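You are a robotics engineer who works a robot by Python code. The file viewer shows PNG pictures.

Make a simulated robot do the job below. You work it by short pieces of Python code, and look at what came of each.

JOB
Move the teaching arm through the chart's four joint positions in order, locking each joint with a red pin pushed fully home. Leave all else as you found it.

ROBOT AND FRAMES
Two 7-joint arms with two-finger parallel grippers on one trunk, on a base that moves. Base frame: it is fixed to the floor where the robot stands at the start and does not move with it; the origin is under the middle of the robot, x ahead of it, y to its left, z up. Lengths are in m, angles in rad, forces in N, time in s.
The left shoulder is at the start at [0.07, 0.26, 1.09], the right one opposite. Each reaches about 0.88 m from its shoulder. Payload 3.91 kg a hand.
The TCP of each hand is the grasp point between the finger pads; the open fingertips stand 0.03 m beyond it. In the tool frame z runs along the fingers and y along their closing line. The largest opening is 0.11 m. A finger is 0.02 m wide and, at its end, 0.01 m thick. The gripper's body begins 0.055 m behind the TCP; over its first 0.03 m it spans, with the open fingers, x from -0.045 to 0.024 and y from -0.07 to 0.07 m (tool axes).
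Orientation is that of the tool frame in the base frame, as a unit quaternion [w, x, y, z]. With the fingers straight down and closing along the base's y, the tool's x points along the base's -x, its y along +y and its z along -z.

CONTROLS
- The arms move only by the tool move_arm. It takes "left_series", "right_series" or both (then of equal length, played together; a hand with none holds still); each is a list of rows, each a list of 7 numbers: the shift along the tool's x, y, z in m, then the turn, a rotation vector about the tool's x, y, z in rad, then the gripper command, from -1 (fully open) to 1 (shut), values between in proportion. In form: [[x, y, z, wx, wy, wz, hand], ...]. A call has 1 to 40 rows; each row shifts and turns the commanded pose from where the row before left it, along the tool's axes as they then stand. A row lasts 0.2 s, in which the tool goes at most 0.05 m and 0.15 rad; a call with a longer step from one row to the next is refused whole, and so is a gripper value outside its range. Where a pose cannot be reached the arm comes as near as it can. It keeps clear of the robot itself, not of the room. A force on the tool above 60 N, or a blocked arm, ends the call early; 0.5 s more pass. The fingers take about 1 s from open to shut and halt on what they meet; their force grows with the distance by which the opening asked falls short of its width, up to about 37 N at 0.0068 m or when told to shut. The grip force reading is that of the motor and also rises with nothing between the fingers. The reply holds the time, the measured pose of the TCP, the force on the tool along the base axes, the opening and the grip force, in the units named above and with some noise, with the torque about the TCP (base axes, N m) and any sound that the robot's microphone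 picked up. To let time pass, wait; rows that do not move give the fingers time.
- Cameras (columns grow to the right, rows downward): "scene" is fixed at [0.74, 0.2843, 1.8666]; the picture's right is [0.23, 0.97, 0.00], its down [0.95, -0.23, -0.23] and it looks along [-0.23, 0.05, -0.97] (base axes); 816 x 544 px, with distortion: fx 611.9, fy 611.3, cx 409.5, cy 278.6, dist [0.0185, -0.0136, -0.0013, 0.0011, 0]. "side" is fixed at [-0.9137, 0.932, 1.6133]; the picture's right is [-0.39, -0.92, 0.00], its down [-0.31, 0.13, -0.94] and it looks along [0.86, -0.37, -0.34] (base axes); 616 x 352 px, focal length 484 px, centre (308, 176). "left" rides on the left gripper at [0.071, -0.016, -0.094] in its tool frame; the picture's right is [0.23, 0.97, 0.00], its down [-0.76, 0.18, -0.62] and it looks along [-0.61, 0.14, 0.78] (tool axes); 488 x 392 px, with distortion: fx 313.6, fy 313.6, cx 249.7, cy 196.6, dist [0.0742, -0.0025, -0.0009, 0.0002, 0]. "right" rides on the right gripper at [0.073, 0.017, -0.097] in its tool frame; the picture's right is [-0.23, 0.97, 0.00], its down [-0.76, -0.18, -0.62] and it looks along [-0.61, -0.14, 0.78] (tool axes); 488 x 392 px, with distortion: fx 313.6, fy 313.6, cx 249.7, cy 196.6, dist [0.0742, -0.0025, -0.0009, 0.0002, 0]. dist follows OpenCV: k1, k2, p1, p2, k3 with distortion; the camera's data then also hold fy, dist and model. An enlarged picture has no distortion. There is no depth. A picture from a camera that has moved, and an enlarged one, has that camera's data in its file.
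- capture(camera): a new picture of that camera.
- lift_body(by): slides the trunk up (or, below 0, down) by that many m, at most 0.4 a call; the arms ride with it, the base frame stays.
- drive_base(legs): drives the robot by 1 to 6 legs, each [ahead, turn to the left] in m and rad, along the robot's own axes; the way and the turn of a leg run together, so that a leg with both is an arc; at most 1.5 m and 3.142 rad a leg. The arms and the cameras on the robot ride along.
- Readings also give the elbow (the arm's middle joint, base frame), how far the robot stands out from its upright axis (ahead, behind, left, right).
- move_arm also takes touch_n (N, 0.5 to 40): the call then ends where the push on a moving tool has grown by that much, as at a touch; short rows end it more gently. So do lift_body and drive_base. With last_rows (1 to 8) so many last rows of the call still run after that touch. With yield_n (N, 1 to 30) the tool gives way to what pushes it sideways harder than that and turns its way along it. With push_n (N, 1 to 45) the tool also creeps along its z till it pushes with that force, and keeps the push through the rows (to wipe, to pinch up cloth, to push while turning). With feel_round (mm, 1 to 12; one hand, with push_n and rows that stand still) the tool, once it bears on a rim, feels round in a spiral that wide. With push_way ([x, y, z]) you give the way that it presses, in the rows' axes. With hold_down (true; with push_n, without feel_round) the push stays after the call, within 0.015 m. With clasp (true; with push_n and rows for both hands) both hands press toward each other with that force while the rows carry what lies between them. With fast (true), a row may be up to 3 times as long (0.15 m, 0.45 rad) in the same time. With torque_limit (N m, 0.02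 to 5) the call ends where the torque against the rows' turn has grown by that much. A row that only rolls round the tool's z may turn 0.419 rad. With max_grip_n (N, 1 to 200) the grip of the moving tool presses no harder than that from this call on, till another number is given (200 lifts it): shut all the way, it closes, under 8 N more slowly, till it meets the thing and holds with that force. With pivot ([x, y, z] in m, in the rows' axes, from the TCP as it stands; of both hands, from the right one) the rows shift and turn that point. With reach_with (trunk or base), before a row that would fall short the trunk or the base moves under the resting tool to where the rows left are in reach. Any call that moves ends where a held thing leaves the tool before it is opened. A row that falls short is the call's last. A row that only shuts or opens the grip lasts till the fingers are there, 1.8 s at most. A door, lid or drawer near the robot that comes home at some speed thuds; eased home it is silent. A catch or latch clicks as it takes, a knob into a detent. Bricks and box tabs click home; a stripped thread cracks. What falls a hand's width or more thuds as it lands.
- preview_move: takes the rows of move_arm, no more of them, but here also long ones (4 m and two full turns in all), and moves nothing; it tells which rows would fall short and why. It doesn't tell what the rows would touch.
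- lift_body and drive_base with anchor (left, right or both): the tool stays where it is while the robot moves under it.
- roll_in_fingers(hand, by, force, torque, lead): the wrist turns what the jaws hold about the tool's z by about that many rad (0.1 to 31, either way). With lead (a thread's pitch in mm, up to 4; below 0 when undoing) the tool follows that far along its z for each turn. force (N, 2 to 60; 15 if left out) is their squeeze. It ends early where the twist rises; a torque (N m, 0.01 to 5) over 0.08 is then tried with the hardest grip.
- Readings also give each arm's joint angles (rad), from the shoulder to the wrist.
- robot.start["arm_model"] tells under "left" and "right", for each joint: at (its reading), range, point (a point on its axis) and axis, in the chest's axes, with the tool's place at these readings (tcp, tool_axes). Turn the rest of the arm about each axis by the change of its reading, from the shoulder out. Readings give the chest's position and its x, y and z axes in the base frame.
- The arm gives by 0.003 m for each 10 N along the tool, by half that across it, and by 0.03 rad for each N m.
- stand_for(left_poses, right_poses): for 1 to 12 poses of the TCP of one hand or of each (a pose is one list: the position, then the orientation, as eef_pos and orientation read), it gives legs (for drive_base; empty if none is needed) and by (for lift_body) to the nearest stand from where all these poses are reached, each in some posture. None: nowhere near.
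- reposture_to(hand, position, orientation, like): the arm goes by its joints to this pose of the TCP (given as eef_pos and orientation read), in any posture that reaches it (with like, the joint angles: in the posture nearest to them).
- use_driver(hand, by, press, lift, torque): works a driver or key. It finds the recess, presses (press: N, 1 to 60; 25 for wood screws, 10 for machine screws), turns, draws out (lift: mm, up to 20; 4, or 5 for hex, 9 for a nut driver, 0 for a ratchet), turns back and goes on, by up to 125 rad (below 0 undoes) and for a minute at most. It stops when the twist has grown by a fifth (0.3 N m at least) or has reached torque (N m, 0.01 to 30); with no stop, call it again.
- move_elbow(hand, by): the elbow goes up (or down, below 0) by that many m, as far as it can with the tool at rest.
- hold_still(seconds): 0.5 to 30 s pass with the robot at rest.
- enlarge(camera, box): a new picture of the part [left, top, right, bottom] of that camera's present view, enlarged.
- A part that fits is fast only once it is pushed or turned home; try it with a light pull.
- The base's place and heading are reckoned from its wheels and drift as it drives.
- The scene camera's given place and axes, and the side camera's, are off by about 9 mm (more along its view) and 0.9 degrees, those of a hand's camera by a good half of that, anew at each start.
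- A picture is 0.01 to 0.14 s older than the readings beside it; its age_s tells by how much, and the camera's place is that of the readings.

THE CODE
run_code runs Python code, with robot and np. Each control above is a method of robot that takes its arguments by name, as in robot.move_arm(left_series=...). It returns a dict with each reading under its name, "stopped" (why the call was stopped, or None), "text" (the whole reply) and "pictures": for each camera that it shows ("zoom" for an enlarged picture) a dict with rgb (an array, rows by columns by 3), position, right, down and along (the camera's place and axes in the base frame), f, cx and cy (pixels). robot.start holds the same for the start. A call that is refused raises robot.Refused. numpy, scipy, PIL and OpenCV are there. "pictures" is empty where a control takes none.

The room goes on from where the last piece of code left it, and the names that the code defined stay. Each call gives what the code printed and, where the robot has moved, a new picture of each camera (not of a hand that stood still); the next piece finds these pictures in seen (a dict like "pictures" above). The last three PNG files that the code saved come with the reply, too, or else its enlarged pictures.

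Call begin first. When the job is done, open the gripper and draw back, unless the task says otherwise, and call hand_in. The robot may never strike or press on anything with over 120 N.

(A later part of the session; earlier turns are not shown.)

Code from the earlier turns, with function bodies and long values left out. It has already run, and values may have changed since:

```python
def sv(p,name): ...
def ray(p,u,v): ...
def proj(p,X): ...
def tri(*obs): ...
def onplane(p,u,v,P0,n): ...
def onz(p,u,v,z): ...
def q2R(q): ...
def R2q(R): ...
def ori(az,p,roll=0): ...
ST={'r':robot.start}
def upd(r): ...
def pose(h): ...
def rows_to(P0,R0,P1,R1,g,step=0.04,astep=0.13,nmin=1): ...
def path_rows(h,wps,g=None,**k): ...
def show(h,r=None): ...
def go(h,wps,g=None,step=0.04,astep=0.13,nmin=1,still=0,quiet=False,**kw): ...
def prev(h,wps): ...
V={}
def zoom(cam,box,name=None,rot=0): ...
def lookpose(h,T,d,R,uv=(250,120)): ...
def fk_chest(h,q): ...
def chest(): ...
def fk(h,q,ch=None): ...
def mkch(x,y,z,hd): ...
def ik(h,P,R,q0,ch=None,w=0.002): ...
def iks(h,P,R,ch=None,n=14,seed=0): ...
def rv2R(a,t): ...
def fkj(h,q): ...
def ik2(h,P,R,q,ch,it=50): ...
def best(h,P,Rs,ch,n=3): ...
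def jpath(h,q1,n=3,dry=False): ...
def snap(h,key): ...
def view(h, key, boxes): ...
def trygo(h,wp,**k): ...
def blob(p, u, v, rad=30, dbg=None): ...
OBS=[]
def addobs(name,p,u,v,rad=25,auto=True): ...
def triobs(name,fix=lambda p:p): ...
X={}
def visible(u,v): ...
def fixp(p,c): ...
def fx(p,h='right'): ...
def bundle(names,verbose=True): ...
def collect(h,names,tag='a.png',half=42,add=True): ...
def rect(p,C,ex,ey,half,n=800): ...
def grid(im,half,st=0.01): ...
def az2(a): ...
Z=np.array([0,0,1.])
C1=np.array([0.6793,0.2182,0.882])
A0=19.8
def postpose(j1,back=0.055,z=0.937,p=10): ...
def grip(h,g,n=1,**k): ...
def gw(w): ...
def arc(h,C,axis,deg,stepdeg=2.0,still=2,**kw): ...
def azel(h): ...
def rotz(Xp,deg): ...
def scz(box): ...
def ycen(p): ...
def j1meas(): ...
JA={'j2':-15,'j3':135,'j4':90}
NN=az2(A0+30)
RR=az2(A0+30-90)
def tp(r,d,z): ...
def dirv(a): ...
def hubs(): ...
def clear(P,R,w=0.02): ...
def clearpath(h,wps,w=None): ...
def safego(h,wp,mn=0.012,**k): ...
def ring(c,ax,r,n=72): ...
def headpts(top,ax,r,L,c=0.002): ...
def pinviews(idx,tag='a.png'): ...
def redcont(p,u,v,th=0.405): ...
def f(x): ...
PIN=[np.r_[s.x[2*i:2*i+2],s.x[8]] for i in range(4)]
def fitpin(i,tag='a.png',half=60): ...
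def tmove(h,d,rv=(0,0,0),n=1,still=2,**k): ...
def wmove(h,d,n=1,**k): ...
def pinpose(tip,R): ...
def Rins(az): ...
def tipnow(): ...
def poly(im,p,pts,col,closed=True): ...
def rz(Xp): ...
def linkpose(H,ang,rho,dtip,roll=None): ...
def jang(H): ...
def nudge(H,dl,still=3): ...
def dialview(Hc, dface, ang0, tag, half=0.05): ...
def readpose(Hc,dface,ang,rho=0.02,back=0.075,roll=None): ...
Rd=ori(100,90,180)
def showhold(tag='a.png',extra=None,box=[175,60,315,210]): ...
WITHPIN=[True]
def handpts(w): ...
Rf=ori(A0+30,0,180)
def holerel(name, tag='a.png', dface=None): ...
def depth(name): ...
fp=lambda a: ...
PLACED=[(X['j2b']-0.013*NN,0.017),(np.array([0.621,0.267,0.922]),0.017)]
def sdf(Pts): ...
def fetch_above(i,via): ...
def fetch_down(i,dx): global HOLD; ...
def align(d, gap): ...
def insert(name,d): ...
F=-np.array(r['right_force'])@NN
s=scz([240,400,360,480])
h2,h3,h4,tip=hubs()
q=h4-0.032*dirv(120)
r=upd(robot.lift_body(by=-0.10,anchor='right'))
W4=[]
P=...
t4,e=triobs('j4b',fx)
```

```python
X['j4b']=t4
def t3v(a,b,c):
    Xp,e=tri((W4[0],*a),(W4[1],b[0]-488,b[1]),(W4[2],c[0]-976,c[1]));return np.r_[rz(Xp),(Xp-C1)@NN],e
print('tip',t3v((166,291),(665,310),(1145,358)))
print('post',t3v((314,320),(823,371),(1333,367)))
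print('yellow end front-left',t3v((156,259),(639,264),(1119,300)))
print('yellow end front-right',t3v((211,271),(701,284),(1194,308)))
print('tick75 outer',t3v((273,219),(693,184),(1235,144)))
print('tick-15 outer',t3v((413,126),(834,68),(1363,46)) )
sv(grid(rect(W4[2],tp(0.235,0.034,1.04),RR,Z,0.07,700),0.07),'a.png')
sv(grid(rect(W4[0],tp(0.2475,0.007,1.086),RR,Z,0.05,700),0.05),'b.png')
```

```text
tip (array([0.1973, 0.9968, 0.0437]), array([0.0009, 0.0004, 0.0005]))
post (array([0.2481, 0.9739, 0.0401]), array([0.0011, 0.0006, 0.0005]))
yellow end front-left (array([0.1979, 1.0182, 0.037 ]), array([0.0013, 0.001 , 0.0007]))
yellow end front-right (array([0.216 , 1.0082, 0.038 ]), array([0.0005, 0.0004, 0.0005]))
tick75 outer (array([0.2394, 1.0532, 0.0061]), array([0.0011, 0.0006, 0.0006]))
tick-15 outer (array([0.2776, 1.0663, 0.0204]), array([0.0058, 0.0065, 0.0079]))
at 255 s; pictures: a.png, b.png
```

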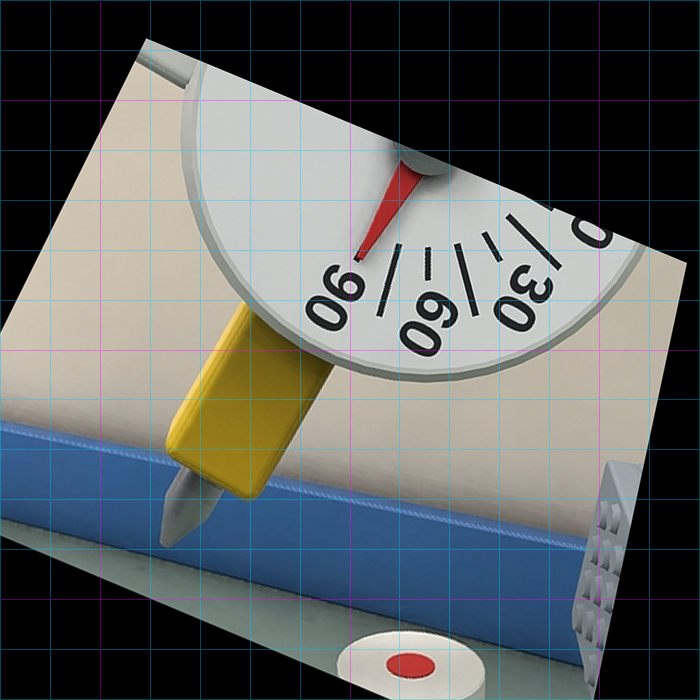

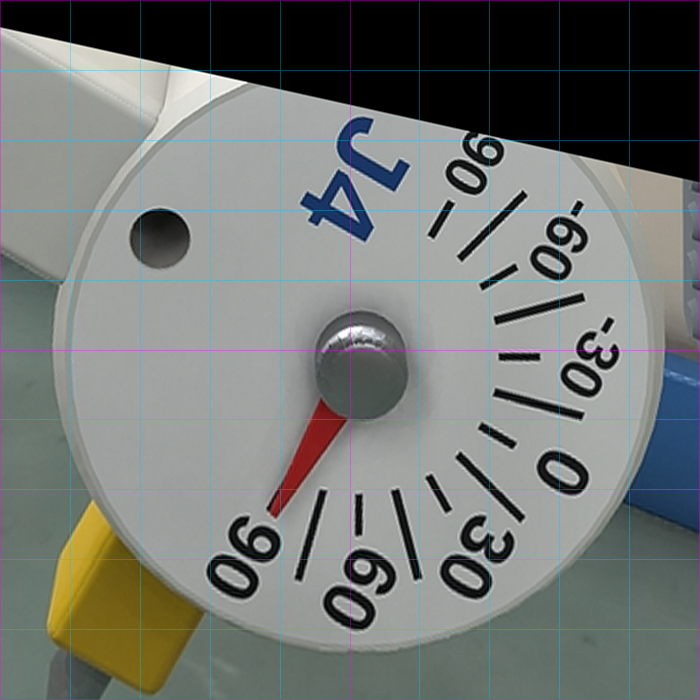

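```python
H4=tp(0.2482,0.043,1.0857)
wpz=lambda a: linkpose(H4,a,0.067,0.051,roll=a)
Pk,Rk=wpz(210)
wp=[(Pk-0.085*NN,Rk)]
r=prev('right',wp+[(Pk,Rk)]+[wpz(a) for a in (200,190,180,178)]+[(wpz(180)[0]-0.085*NN,wpz(180)[1])])
for a in (210,195,180): print({k:round(v,3) for k,v in clear(*wpz(a),0.044).items() if v<0.04})
if 'every' in r['text']:
    safego('right',wp,g=gw(0.044),still=2)
    go('right',[(Pk,Rk)],step=0.012,touch_n=4,still=2)
```

```text
every row is in reach
{'white': 0.018, 'yellow': 0.008, 'post': 0.013}
{'white': 0.019, 'yellow': -0.009, 'post': 0.015}
{'white': 0.019, 'yellow': -0.009, 'post': 0.024}
clear {'white': 0.048, 'post': 0.047}
every row is in reach
right t 256.4 stop None P [0.801  0.0304 1.0293] z [0.6411 0.7675 0.0048] y [ 0.6637 -0.5512 -0.5056] F [0.0, 0.9, 0.4] T [-0.01, -0.03, 0.01] w 0.0438 gf 0.0 q [0.265, 1.667, -1.18, 1.351, 1.012, 0.421, -0.749] el [0.4438, -0.1401, 1.1863]
   > right joints allow a turn about the tool's z of: [3.665, -2.269]
right t 260.4 stop None P [0.8566 0.0955 1.0291] z [ 0.6499  0.76   -0.0034] y [ 0.6574 -0.5643 -0.4993] F [-0.1, 0.7, -0.1] T [-0.02, 0.01, -0.01] w 0.0438 gf 0.1 q [0.417, 1.522, -0.955, 1.339, 0.565, 0.445, -0.967] el [0.4631, -0.1234, 1.1436]
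   > right joints allow a turn about the tool's z of: [4.014, -1.92]
at 260 s; pictures: scene, right, side
```

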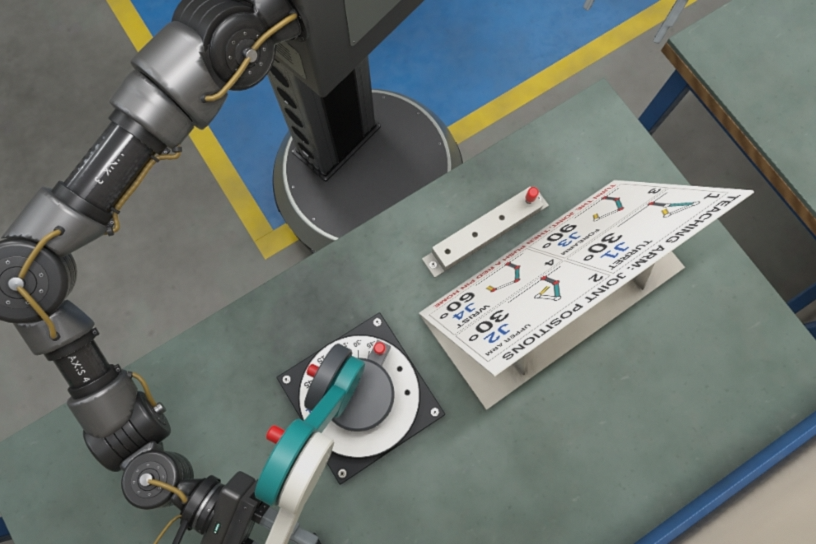

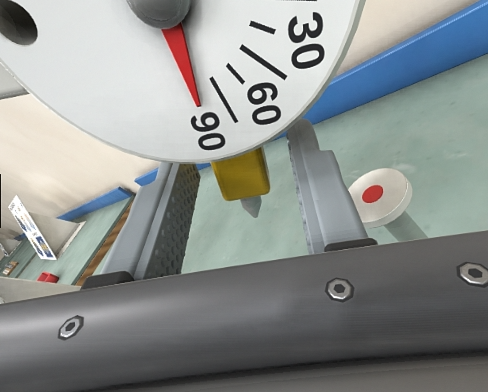

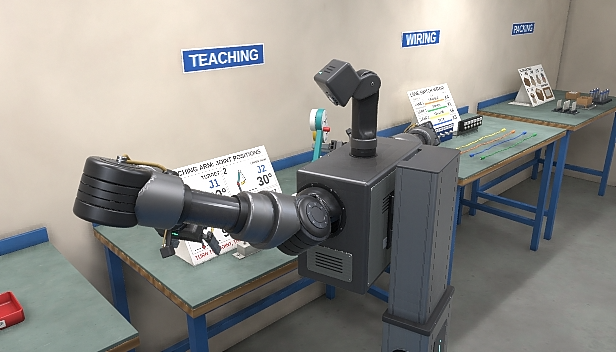

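```python
grip('right',1.0,n=2);s0=jang(H4);print(s0)
r=arc('right',H4,NN,-14,touch_n=20);print(jang(H4))
if not r['stopped']:
    r=arc('right',H4,NN,s0[2]-29.5-jang(H4)[2],stepdeg=1.5,touch_n=20);print(jang(H4))
def j4close(tag='a.png'):
    z=fx(zoom('right',[115,15,285,151]))
    sv(grid(rect(z,tp(0.2482,0.0065,1.0857-0.023),-RR,-Z,0.02,700),0.02,0.005),tag);return z
z=j4close();print('cam r',rz(z['position']),(z['position']-C1)@NN)
```

```text
right t 261.4 stop None P [0.8568 0.0955 1.0288] z [ 0.6499  0.76   -0.0034] y [ 0.6574 -0.5643 -0.4993] F [-0.4, -0.4, -0.1] T [0.0, -0.01, -0.02] w 0.0213 gf 37.6 q [0.417, 1.52, -0.953, 1.337, 0.565, 0.447, -0.967] el [0.4628, -0.126, 1.1414]
   > right joints allow a turn about the tool's z of: [4.014, -1.92]
(-149.69, 0.066, 29.96, 0.0209)
right t 263.4 stop None P [0.8695 0.0864 1.0201] z [0.6451 0.7641 0.0009] y [ 0.7349 -0.6201 -0.2745] F [1.5, -0.4, 0.4] T [-0.02, 0.21, -0.04] w 0.0213 gf 36.9 q [0.443, 1.478, -0.953, 1.244, 0.552, 0.515, -1.204] el [0.4686, -0.1221, 1.1283]
   > right joints allow a turn about the tool's z of: [5.585, -1.745]
(-164.76, 0.068, 15.93, 0.0221)
right t 266.2 stop None P [0.8825 0.0738 1.0181] z [ 0.646   0.7633 -0.0021] y [ 0.7633 -0.646  -0.0056] F [0.2, 1.0, 1.9] T [-0.15, 0.21, -0.06] w 0.0213 gf 37.1 q [0.496, 1.44, -0.963, 1.141, 0.522, 0.59, -1.47] el [0.4794, -0.11, 1.1192]
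   > right joints allow a turn about the tool's z of: [5.934, -1.571]
(179.81, 0.0676, 0.32, 0.0209)
cam r [0.2695 1.089 ] -0.07436918797025723
at 266 s; pictures: scene, right, side, a.png
```

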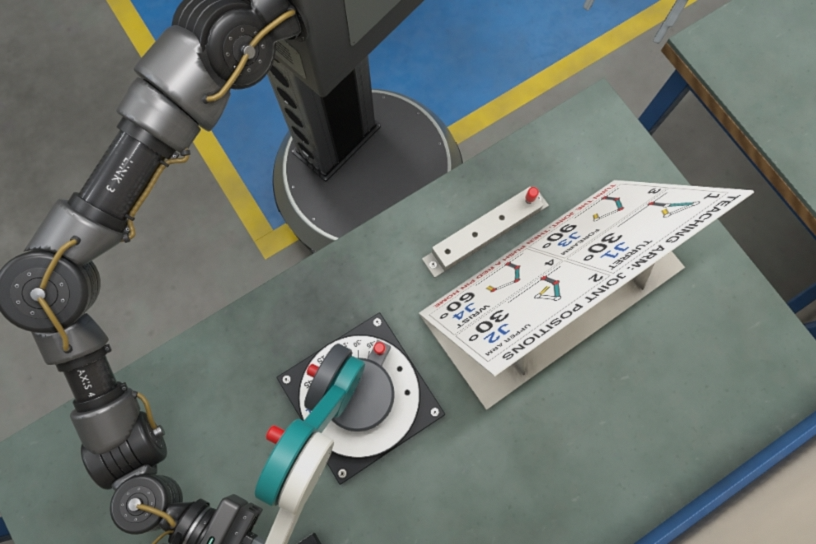

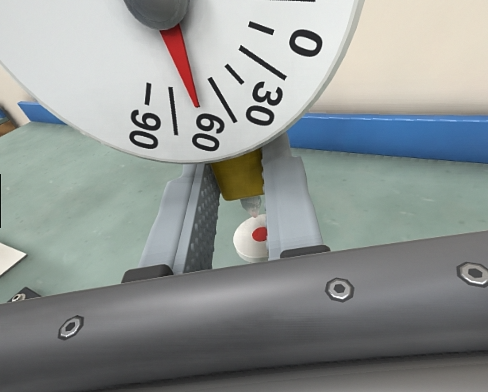

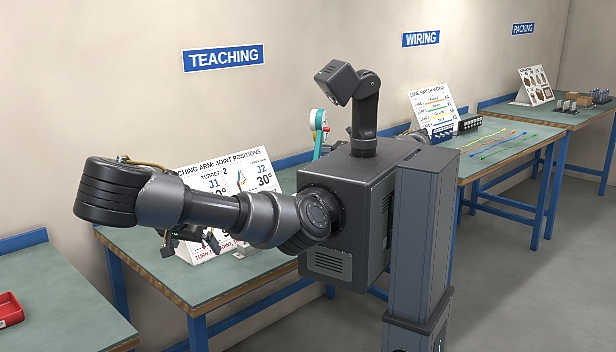

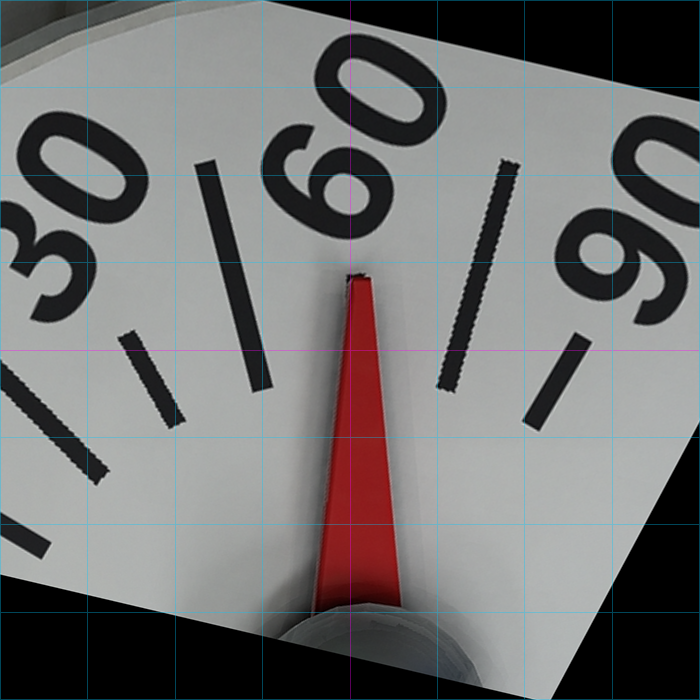

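```python
grip('right',gw(0.044),n=2);JA['j4']=60
z=j4close('a.png')
tmove('right',[0,0,-0.10],n=7,touch_n=5)
safego('right',[(tp(0.17,-0.16,1.03),Rf)])
r=upd(robot.lift_body(by=0.17,anchor='right'));show('right');print(r['chest position'],r['left_eef_pos'])
wpF=[([0.55,0.08,1.01],ori(55,10,180)),([0.49,0.30,1.01],ori(75,20,180)),([0.455,0.47,1.03],ori(90,55,180)),(PIN[3]+[0,0,0.075],Rd)]
clearpath('right',wpF);r=prev('right',wpF+[(PIN[3]+[0,0,0.01],Rd)])
```

```text
right t 267.1 stop None P [0.8825 0.0739 1.0181] z [ 0.6498  0.7601 -0.0013] y [ 0.7601 -0.6498 -0.0006] F [-0.9, 0.1, 0.3] T [-0.03, 0.01, -0.03] w 0.0445 gf 0.1 q [0.494, 1.44, -0.963, 1.147, 0.524, 0.581, -1.475] el [0.4741, -0.1115, 1.1159]
   > right joints allow a turn about the tool's z of: [5.934, -1.571]
right t 271.6 stop None P [ 0.8172 -0.0019  1.0176] z [ 0.6508  0.7592 -0.0007] y [ 0.7592 -0.6508 -0.0019] F [0.7, 0.5, 0.0] T [0.01, -0.01, -0.01] w 0.0445 gf 0.0 q [0.197, 1.593, -1.114, 1.138, 1.073, 0.51, -1.155] el [0.4508, -0.1345, 1.1582]
   > right joints allow a turn about the tool's z of: [4.014, -1.745]
clear {}
every row is in reach
right t 273.4 stop None P [ 0.7048 -0.0149  1.0307] z [ 0.6446  0.7646 -0.0026] y [ 0.7646 -0.6446 -0.0012] F [-0.1, 0.6, -0.2] T [0.01, 0.01, -0.02] w 0.0445 gf 0.0 q [0.209, 1.815, -1.56, 1.531, 1.436, 0.321, -1.276] el [0.424, -0.1488, 1.2338]
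   > right joints allow a turn about the tool's z of: [4.363, -1.571]
right t 275.1 stop None P [ 0.7053 -0.0148  1.0303] z [ 0.645   0.7642 -0.0013] y [ 0.7642 -0.645  -0.0006] F [-0.3, 0.4, 0.9] T [0.02, -0.01, 0.01] w 0.0445 gf 0.0 q [0.422, 1.644, -1.799, 1.384, 1.456, 0.33, -1.304] el [0.4327, -0.1501, 1.2372]
   > right hand out of reach, approached as far as the arm can: row 1
[0.021, 0.3442, 1.2412] [0.2134, 0.768, 1.1076]
clear {'dial2': 0.047}
right hand would fall short: row 10, 11, 12, 13, 14, 15, 16, 17, 18, 19 (row 10: joint 4 at its end (1 is at the shoulder); short by 0.035 m and 0.14 rad; another posture of the arm reaches the last pose; with reach_with the robot looks for a place from which the rows are in reach)
at 275 s; pictures: scene, right, left, side, a.png
```

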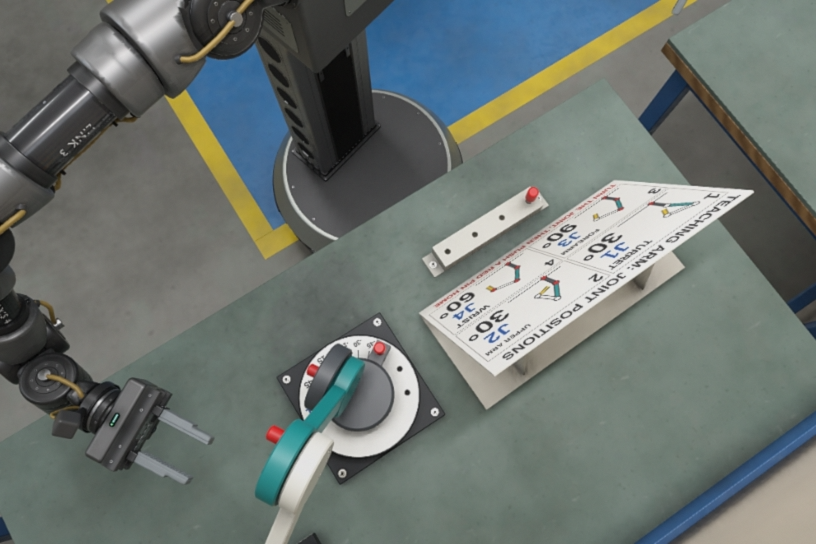

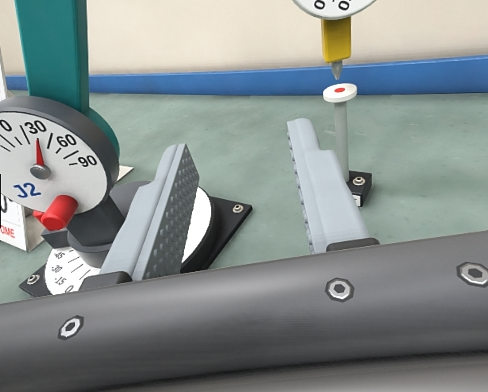

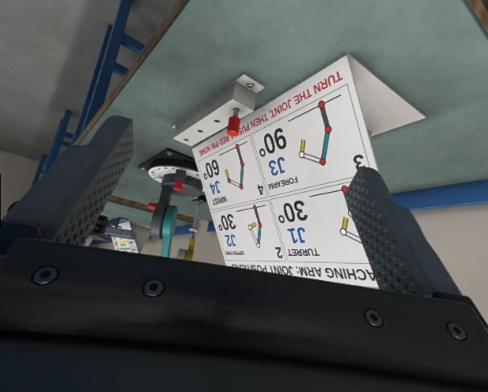

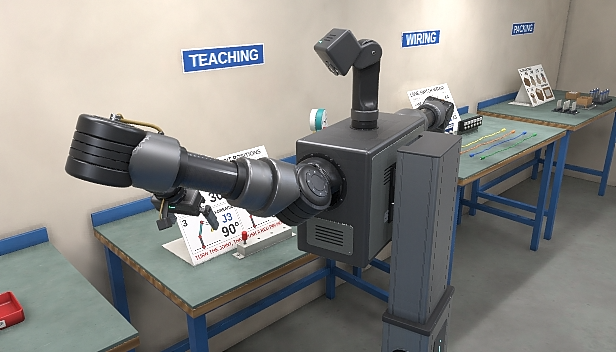

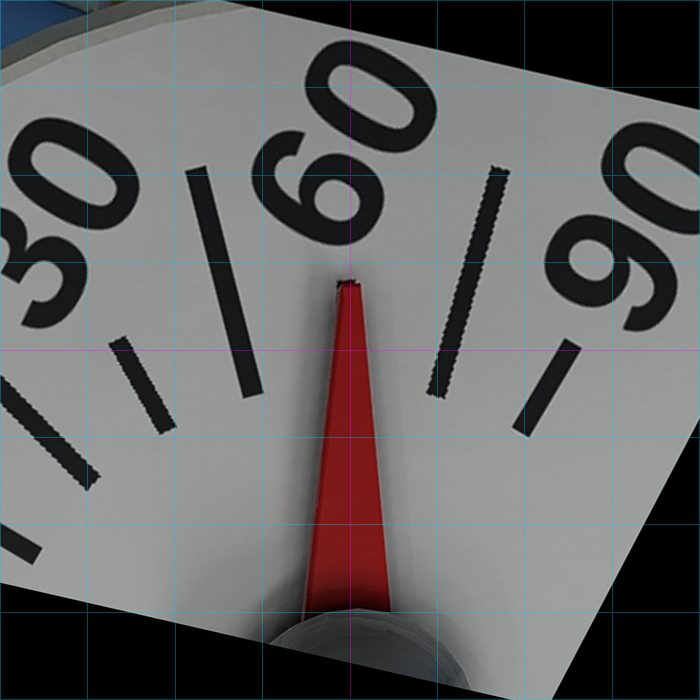

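```python
safego('right',[([0.56,0.06,1.01],ori(62,14,180))])
r=upd(robot.lift_body(by=1.39-ST['r']['chest position'][2],anchor='right'));show('right');print(r['chest position'],r['left_eef_pos'])
wpF=[([0.50,0.30,1.01],ori(78,22,180)),([0.455,0.47,1.03],ori(90,55,180)),(PIN[3]+[0,0,0.075],Rd)]
clearpath('right',wpF);r=prev('right',wpF+[(PIN[3]+[0,0,0.01],Rd)])
print(best('right',PIN[3]+[0,0,0.01],[Rd],chest(),5))
```

```text
clear {}
every row is in reach
right t 276.6 stop None P [0.5585 0.0618 1.0122] z [ 0.4616  0.8531 -0.243 ] y [ 0.8794 -0.4761 -0.0009] F [-0.2, -0.2, -0.9] T [0.0, -0.01, 0.01] w 0.0445 gf 0.2 q [0.321, 1.855, -1.848, 2.021, 1.136, 0.469, -1.911] el [0.4038, -0.1607, 1.3194]
   > right joints allow a turn about the tool's z of: [4.887, -1.047]
right t 279.5 stop None P [0.5584 0.06   1.0109] z [ 0.4551  0.8565 -0.2436] y [ 0.883  -0.4694 -0.0007] F [-0.4, -0.1, 0.1] T [0.02, -0.01, 0.01] w 0.0445 gf 0.1 q [0.279, 1.456, -1.97, 1.614, 1.351, 0.398, -1.85] el [0.4438, -0.1371, 1.3149]
[0.0188, 0.3424, 1.3881] [0.2131, 0.7672, 1.2479]
clear {'dial2': 0.042}
every row is in reach
(np.float64(0.38), 0, array([ 1.42,  0.05, -2.04,  1.52, -1.09, -0.13, -1.24]), array([0.53, 0.39, 1.32]))
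at 279 s; pictures: scene, right, left, side
```

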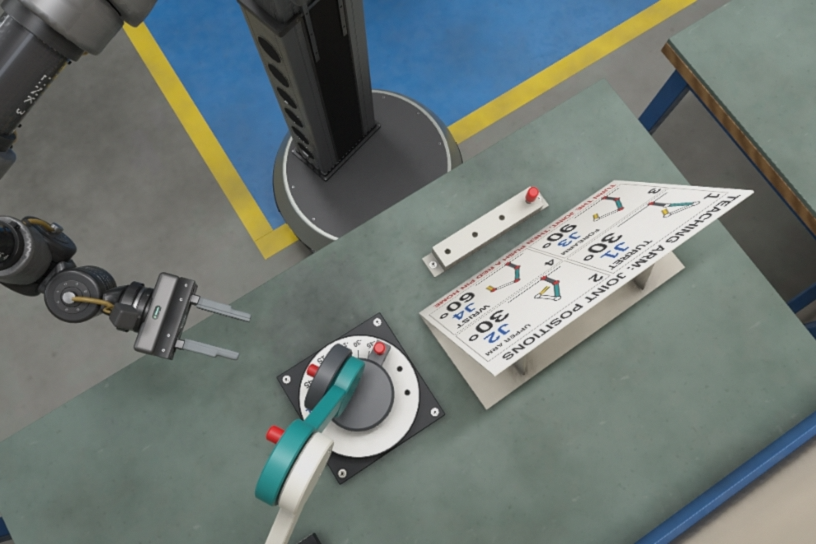

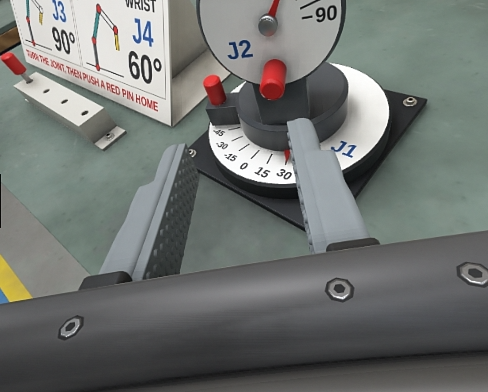

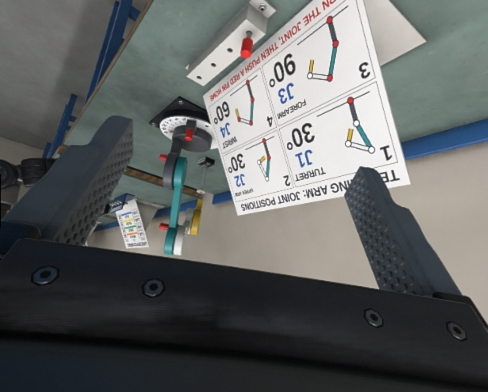

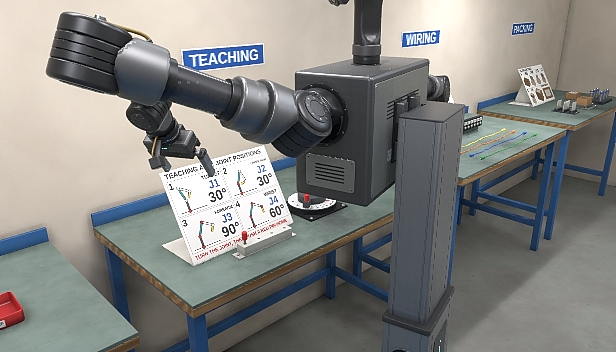

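```python
if safego('right',wpF,g=gw(0.042),still=3):
    dx=fitpin(3)
```

```text
clear {'dial2': 0.042}
every row is in reach
right t 283.6 stop None P [0.4335 0.5678 1.0041] z [-0.0002  0.0028 -1.    ] y [0.9849 0.1733 0.0002] F [0.3, -1.4, 0.1] T [0.02, -0.03, 0.04] w 0.042 gf 0.0 q [1.508, 0.087, -1.911, 1.651, -1.23, -0.091, -1.159] el [0.5396, 0.3763, 1.3484]
   > right joints allow a turn about the tool's z of: [4.189, -2.094]
pin shift [0.0023 0.0033 0.0001] rms mm 0.06965162452313607
at 284 s; pictures: scene, right, side, a.png
```

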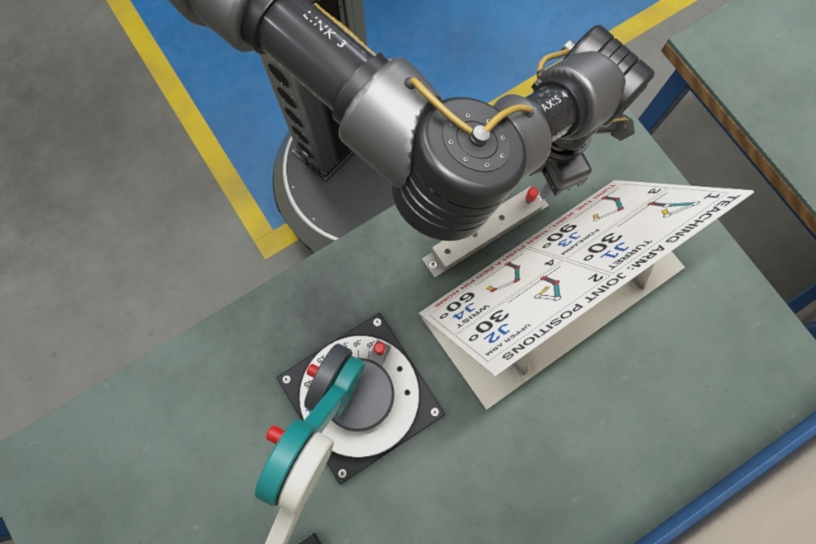

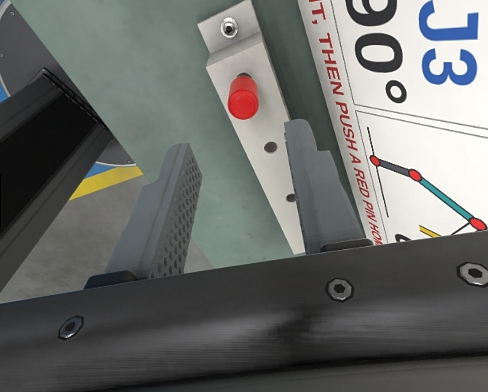

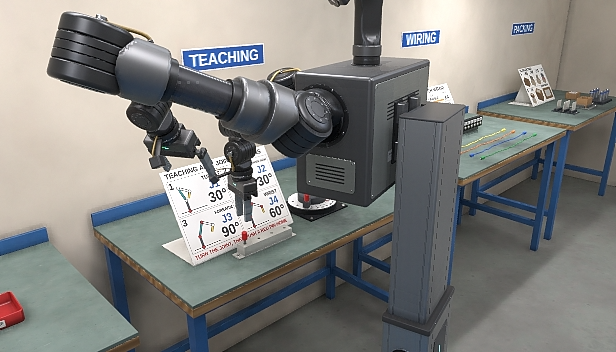

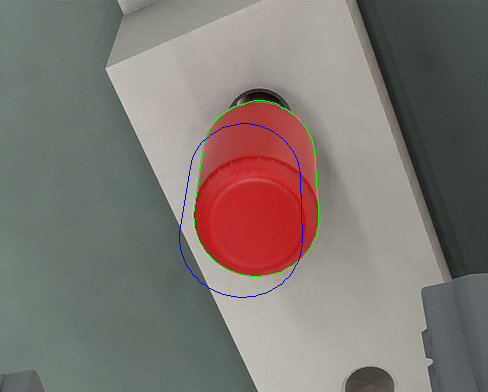

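```python
PIN[3]=PIN[3]+dx*[1,1,0]
print(fetch_down(3,np.zeros(3)))
```

```text
right t 286.6 stop None P [0.435  0.5732 0.9384] z [-0.0002  0.0028 -1.    ] y [0.9849 0.1733 0.0002] F [-0.6, -0.1, 0.6] T [-0.02, -0.02, 0.02] w 0.042 gf 0.1 q [1.388, 0.054, -1.981, 1.492, -1.138, -0.15, -1.274] el [0.5286, 0.3861, 1.3064]
   > right joints allow a turn about the tool's z of: [4.363, -1.92]
pin shift [-0.0004 -0.0012  0.0003] rms mm 0.055200933320626866
pin top in tool [-0.0026 -0.0012  0.0096]
right t 287.4 stop None P [0.4341 0.5703 0.9395] z [-0.0002  0.0028 -1.    ] y [0.9849 0.1733 0.0002] F [0.4, 0.1, -0.3] T [-0.02, -0.01, 0.01] w 0.042 gf 0.1 q [1.389, 0.061, -1.979, 1.506, -1.14, -0.155, -1.267] el [0.5302, 0.3799, 1.3039]
   > right joints allow a turn about the tool's z of: [4.363, -1.92]
pin shift [-0.0003  0.0003 -0.0001] rms mm 0.05636817054076574
pin top in tool [0.0016 0.0005 0.0111]
right t 288.3 stop None P [0.4326 0.5732 0.9382] z [-0.0002  0.0028 -1.    ] y [0.9849 0.1733 0.0002] F [-0.8, -0.3, 0.0] T [0.0, -0.04, 0.0] w 0.042 gf 0.0 q [1.388, 0.054, -1.979, 1.499, -1.14, -0.154, -1.269] el [0.5238, 0.3841, 1.3042]
   > right joints allow a turn about the tool's z of: [4.363, -1.92]
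pin shift [-0.0008 -0.0009 -0.0006] rms mm 0.06385306692772083
pin top in tool [-0.0026  0.0008  0.0103]
right t 290.1 stop None P [0.4326 0.5729 0.9383] z [-0.0013 -0.0015 -1.    ] y [ 0.9844  0.176  -0.0015] F [0.1, 0.6, -1.0] T [-0.01, 0.01, 0.01] w 0.0169 gf 18.2 q [1.388, 0.054, -1.979, 1.497, -1.141, -0.152, -1.271] el [0.5238, 0.3841, 1.3042]
   > right joints allow a turn about the tool's z of: [4.363, -1.92]
right t 290.6 stop None P [0.4328 0.5732 0.9382] z [-0.0013 -0.0015 -1.    ] y [ 0.9844  0.176  -0.0015] F [0.3, 0.8, -0.3] T [-0.03, 0.0, 0.04] w 0.0162 gf 37.0 q [1.388, 0.054, -1.979, 1.496, -1.141, -0.15, -1.271] el [0.5279, 0.3841, 1.3037]
   > right joints allow a turn about the tool's z of: [4.363, -1.92]
{'top': array([-0.0025,  0.0003,  0.0103]), 'ax': array([0.0013, 0.0015, 1.    ])}
right t 293.1 stop None P [0.4335 0.5719 0.9866] z [-0.0013 -0.0015 -1.    ] y [ 0.9844  0.176  -0.0015] F [-0.4, -0.2, 0.0] T [-0.03, 0.06, -0.01] w 0.0162 gf 36.7 q [1.471, 0.075, -1.922, 1.599, -1.215, -0.106, -1.197] el [0.5332, 0.378, 1.3384]
   > right joints allow a turn about the tool's z of: [4.189, -2.094]
right t 294.2 stop None P [0.4195 0.5528 1.0284] z [-0.0013 -0.0015 -1.    ] y [ 0.9844  0.176  -0.0015] F [-0.6, 0.4, -0.5] T [0.03, -0.02, -0.01] w 0.0162 gf 36.6 q [1.578, 0.101, -1.943, 1.785, -1.206, -0.068, -1.047] el [0.5433, 0.3729, 1.3823]
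   > right joints allow a turn about the tool's z of: [4.014, -2.094]
True
at 294 s; pictures: scene, right, side, b.png, a.png
```

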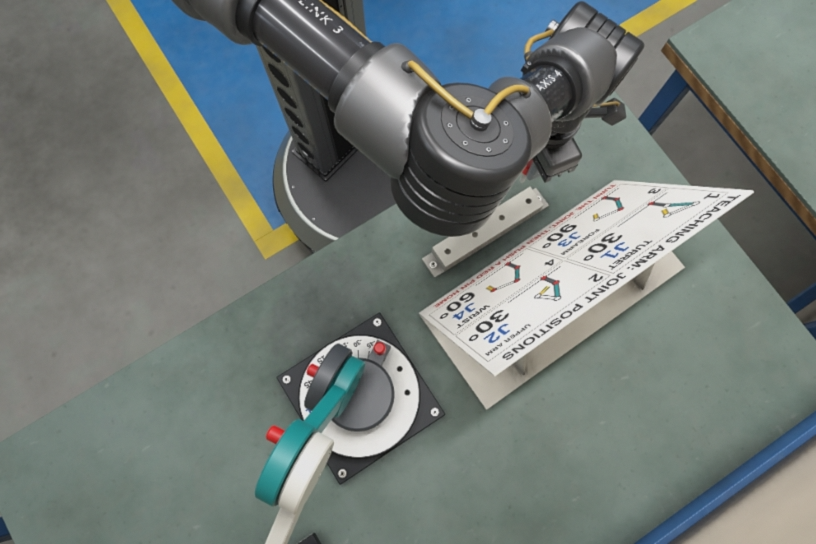

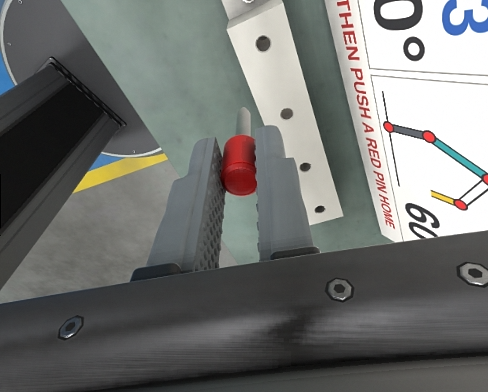

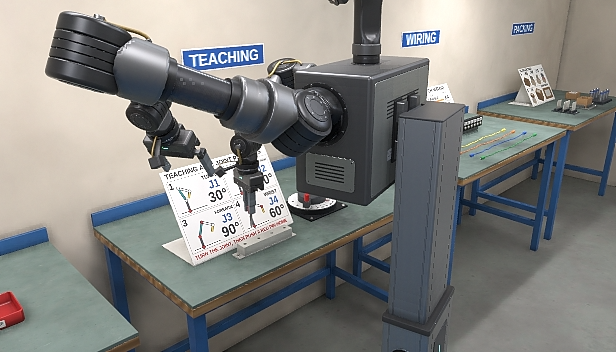

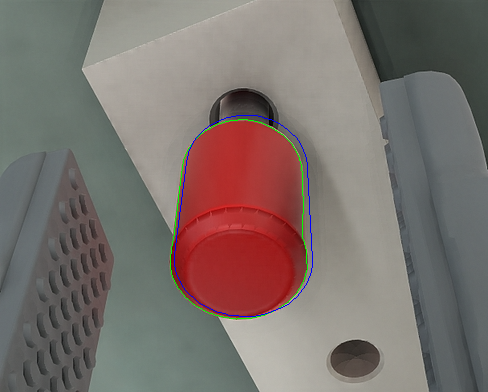

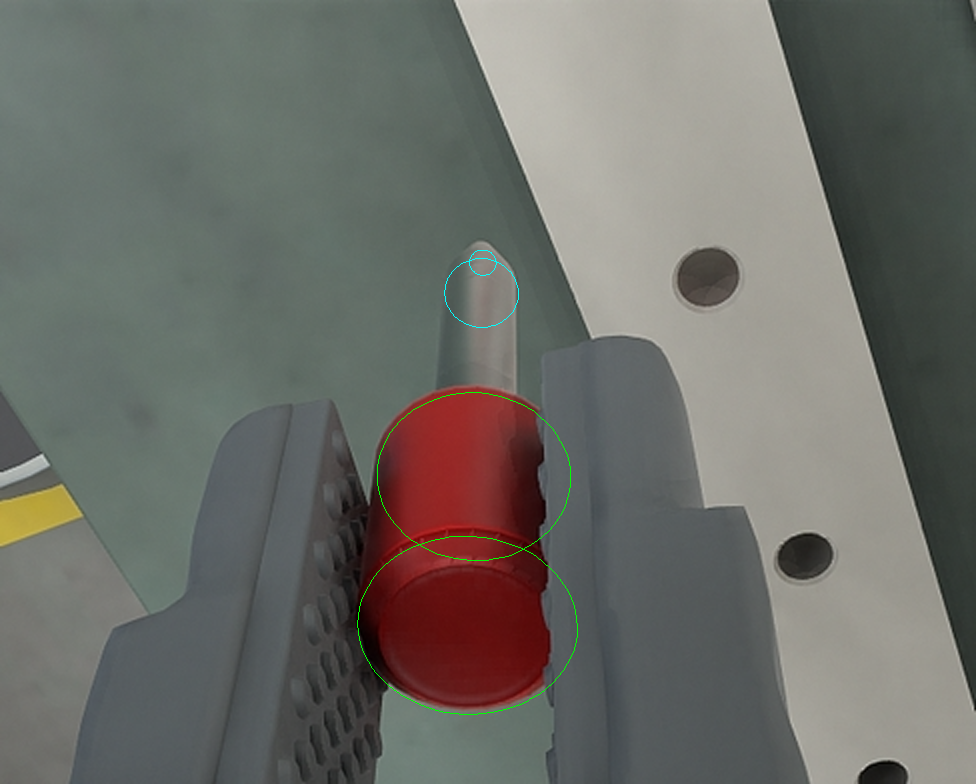

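```python
HOLD={'top':np.array([-0.0018,0.0003,0.0103]),'ax':np.array([0.002,0,1.0])}
ok=safego('right',[([0.44,0.46,1.05],ori(90,55,180)),([0.49,0.29,1.02],ori(78,22,180)),([0.55,0.04,1.02],ori(62,14,180))],mn=0.02)
if ok and not ok['stopped']:
    r=upd(robot.lift_body(by=1.20-ST['r']['chest position'][2],anchor='right'));show('right');print(r['chest position'],r['left_eef_pos'])
    R4=ori(A0+30.4,0,180)
    if safego('right',[(tp(0.17,-0.2,1.07),ori(54,4,180)),(pinpose(X['j4b']-0.034*NN,R4),R4)],mn=0.02,still=3):
        d,z,b=holerel('j4b')
```

```text
clear {'dial2': 0.05}
every row is in reach
right t 298.8 stop None P [0.5482 0.0397 1.0194] z [ 0.4577  0.8551 -0.2435] y [ 0.8825 -0.4702  0.0078] F [-0.4, 0.4, -0.6] T [0.01, -0.01, -0.03] w 0.0162 gf 36.8 q [0.164, 1.471, -1.915, 1.592, 1.422, 0.419, -1.826] el [0.435, -0.1405, 1.3213]
   > right joints allow a turn about the tool's z of: [4.712, -1.047]
right t 302.1 stop None P [0.5483 0.0398 1.0196] z [ 0.4577  0.8551 -0.2435] y [ 0.8825 -0.4702  0.0078] F [-0.5, 0.5, 0.0] T [0.02, 0.0, -0.03] w 0.0162 gf 37.6 q [0.234, 1.998, -1.831, 2.068, 1.232, 0.543, -1.833] el [0.3928, -0.1497, 1.325]
[0.0196, 0.3433, 1.2022] [0.2127, 0.768, 1.0581]
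clear {'white': 0.026}
every row is in reach
right t 304.6 stop None P [ 0.7761 -0.0101  1.1029] z [0.6387 0.7694 0.0006] y [ 0.7694 -0.6387 -0.0013] F [-0.1, 0.3, -0.9] T [-0.02, 0.04, 0.01] w 0.0162 gf 36.8 q [0.742, 1.799, -1.571, 1.41, 0.96, 0.524, -1.239] el [0.4037, -0.163, 1.2406]
   > right joints allow a turn about the tool's z of: [5.236, -1.92]
blob [245.6924 156.2828  62.1884  61.8605] hole [0.8512 0.0819 1.1009] vs model [-0.0001  0.0001 -0.001 ] | hole-tip: right -0.0010 up 0.0000 gap 0.0370 axis r,z -0.0073 0.0017
at 305 s; pictures: scene, right, left, side, a.png
```

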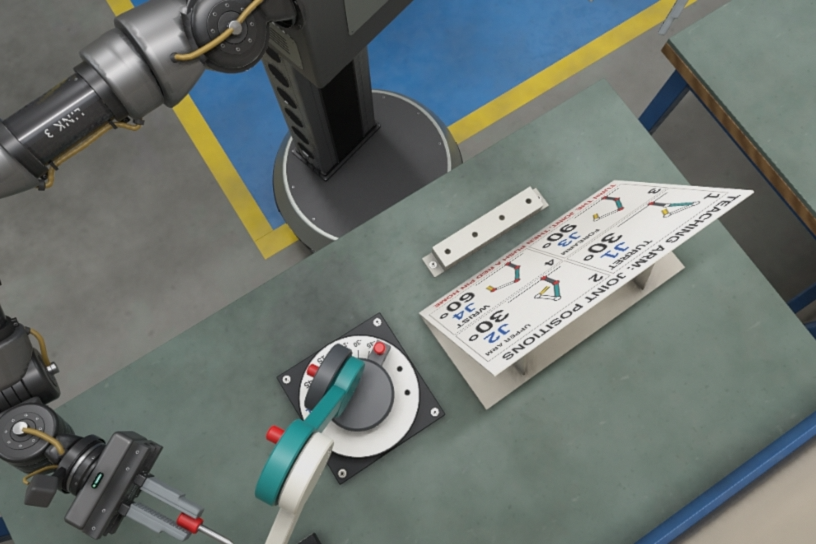

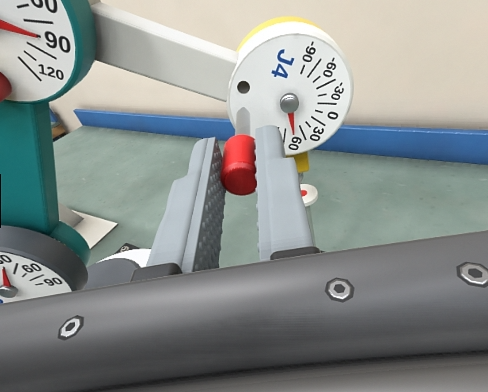

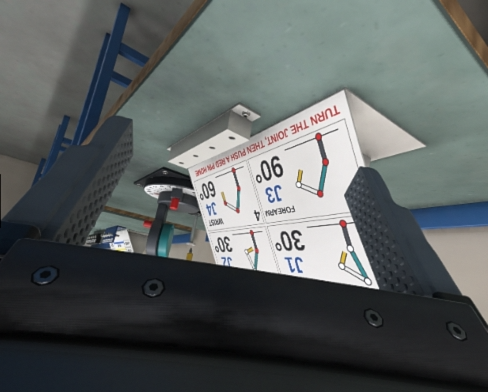

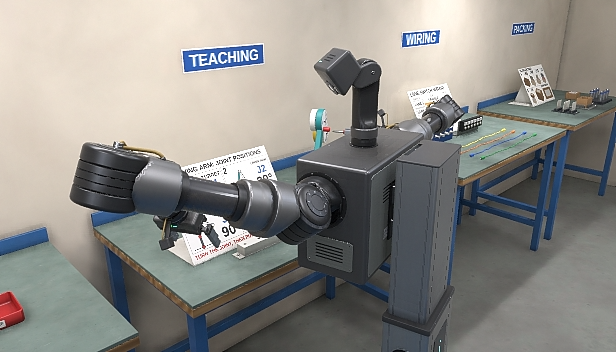

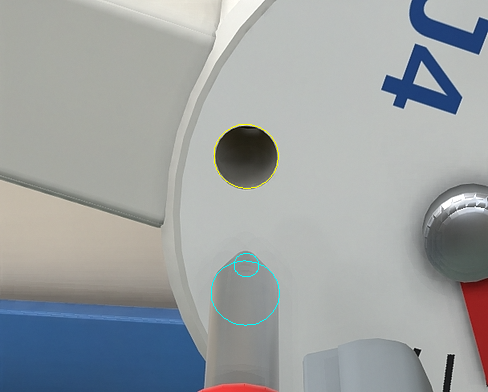

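```python
wmove('right',d-0.017*NN,n=3,still=4)
d,z,b=holerel('j4b')
```

```text
right t 306.0 stop None P [0.7891 0.007  1.1024] z [0.6412 0.7674 0.0019] y [ 0.7674 -0.6412 -0.0007] F [0.0, -0.8, -0.8] T [-0.01, 0.0, 0.01] w 0.0162 gf 37.0 q [0.731, 1.777, -1.504, 1.422, 0.887, 0.508, -1.278] el [0.4106, -0.1621, 1.2358]
   > right joints allow a turn about the tool's z of: [4.538, -1.745]
blob [242.6325 161.5307  67.3634  66.9354] hole [0.8506 0.0824 1.1005] vs model [-0.0007  0.0006 -0.0014] | hole-tip: right 0.0007 up 0.0008 gap 0.0150 axis r,z -0.0084 0.0018
at 306 s; pictures: scene, right, side, a.png
```

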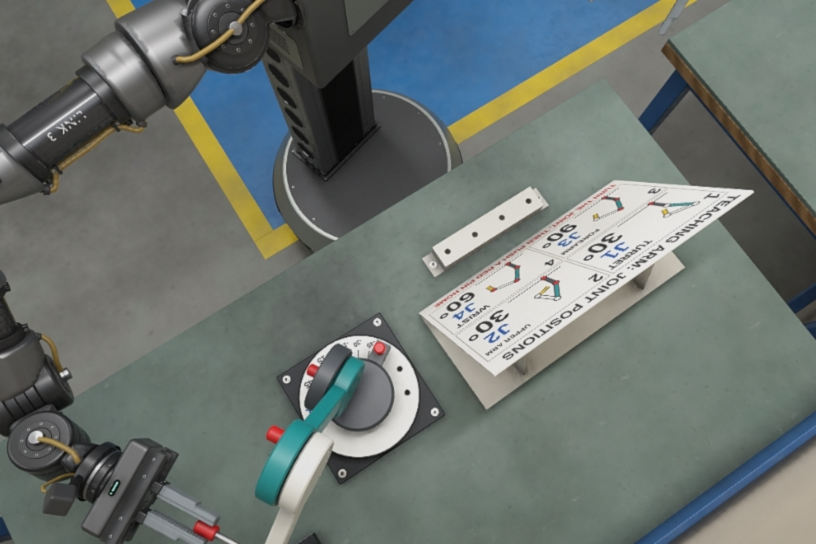

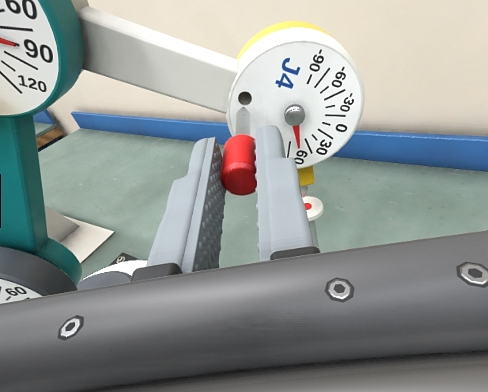

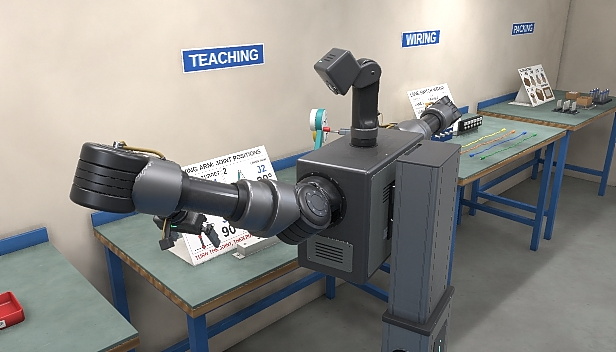

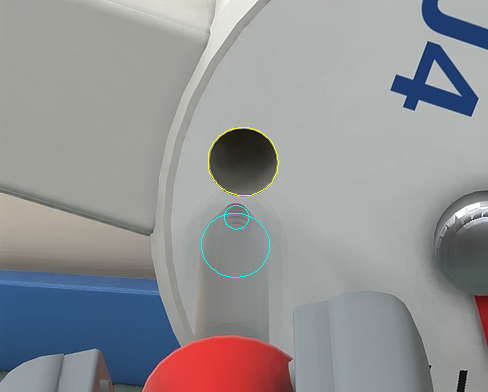

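```python
r=insert('j4b',d)
zoom('right',[190,80,300,170],'a.png')
```

```text
right t 308.6 stop None P [0.8053 0.028  1.1037] z [0.6402 0.7682 0.0025] y [ 0.7682 -0.6402 -0.002 ] F [0.2, -0.7, 1.0] T [0.05, -0.02, -0.01] w 0.0162 gf 37.3 q [0.73, 1.74, -1.421, 1.421, 0.789, 0.496, -1.318] el [0.4259, -0.1561, 1.2289]
   > right joints allow a turn about the tool's z of: [4.538, -1.745]
depth 0.0115 right -0.0006 up 0.0003
right t 312.2 stop None P [0.8205 0.0448 1.1049] z [0.6416 0.767  0.0006] y [ 0.767  -0.6416 -0.0013] F [0.0, -1.2, -0.9] T [-0.05, 0.03, -0.06] w 0.0162 gf 36.9 q [0.733, 1.707, -1.353, 1.419, 0.698, 0.485, -1.356] el [0.4275, -0.1509, 1.2199]
   > right joints allow a turn about the tool's z of: [4.363, -1.745]
depth 0.0341 right 0.0003 up 0.0014
right t 315.4 stop stopped in row 14 (right hand): the force on the tool changed by as much as was asked; the commanded pose now lies on the row's line, as far along as the tool got P [0.8283 0.0529 1.1052] z [ 0.6412  0.7674 -0.0007] y [ 0.7674 -0.6412 -0.0019] F [-1.8, -3.7, -0.3] T [-0.09, 0.05, -0.01] w 0.0162 gf 37.1 q [0.735, 1.688, -1.319, 1.414, 0.654, 0.482, -1.375] el [0.4339, -0.1477, 1.2165]
   > right joints allow a turn about the tool's z of: [4.363, -1.571]
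   > stopped in row 14 (right hand): the force on the tool changed by as much as was asked; the commanded pose now lies on the row's line, as far along as the tool got
depth 0.0453 right 0.0010 up 0.0016 push 3.987869143851287
at 315 s; pictures: scene, right, side, a.png
```

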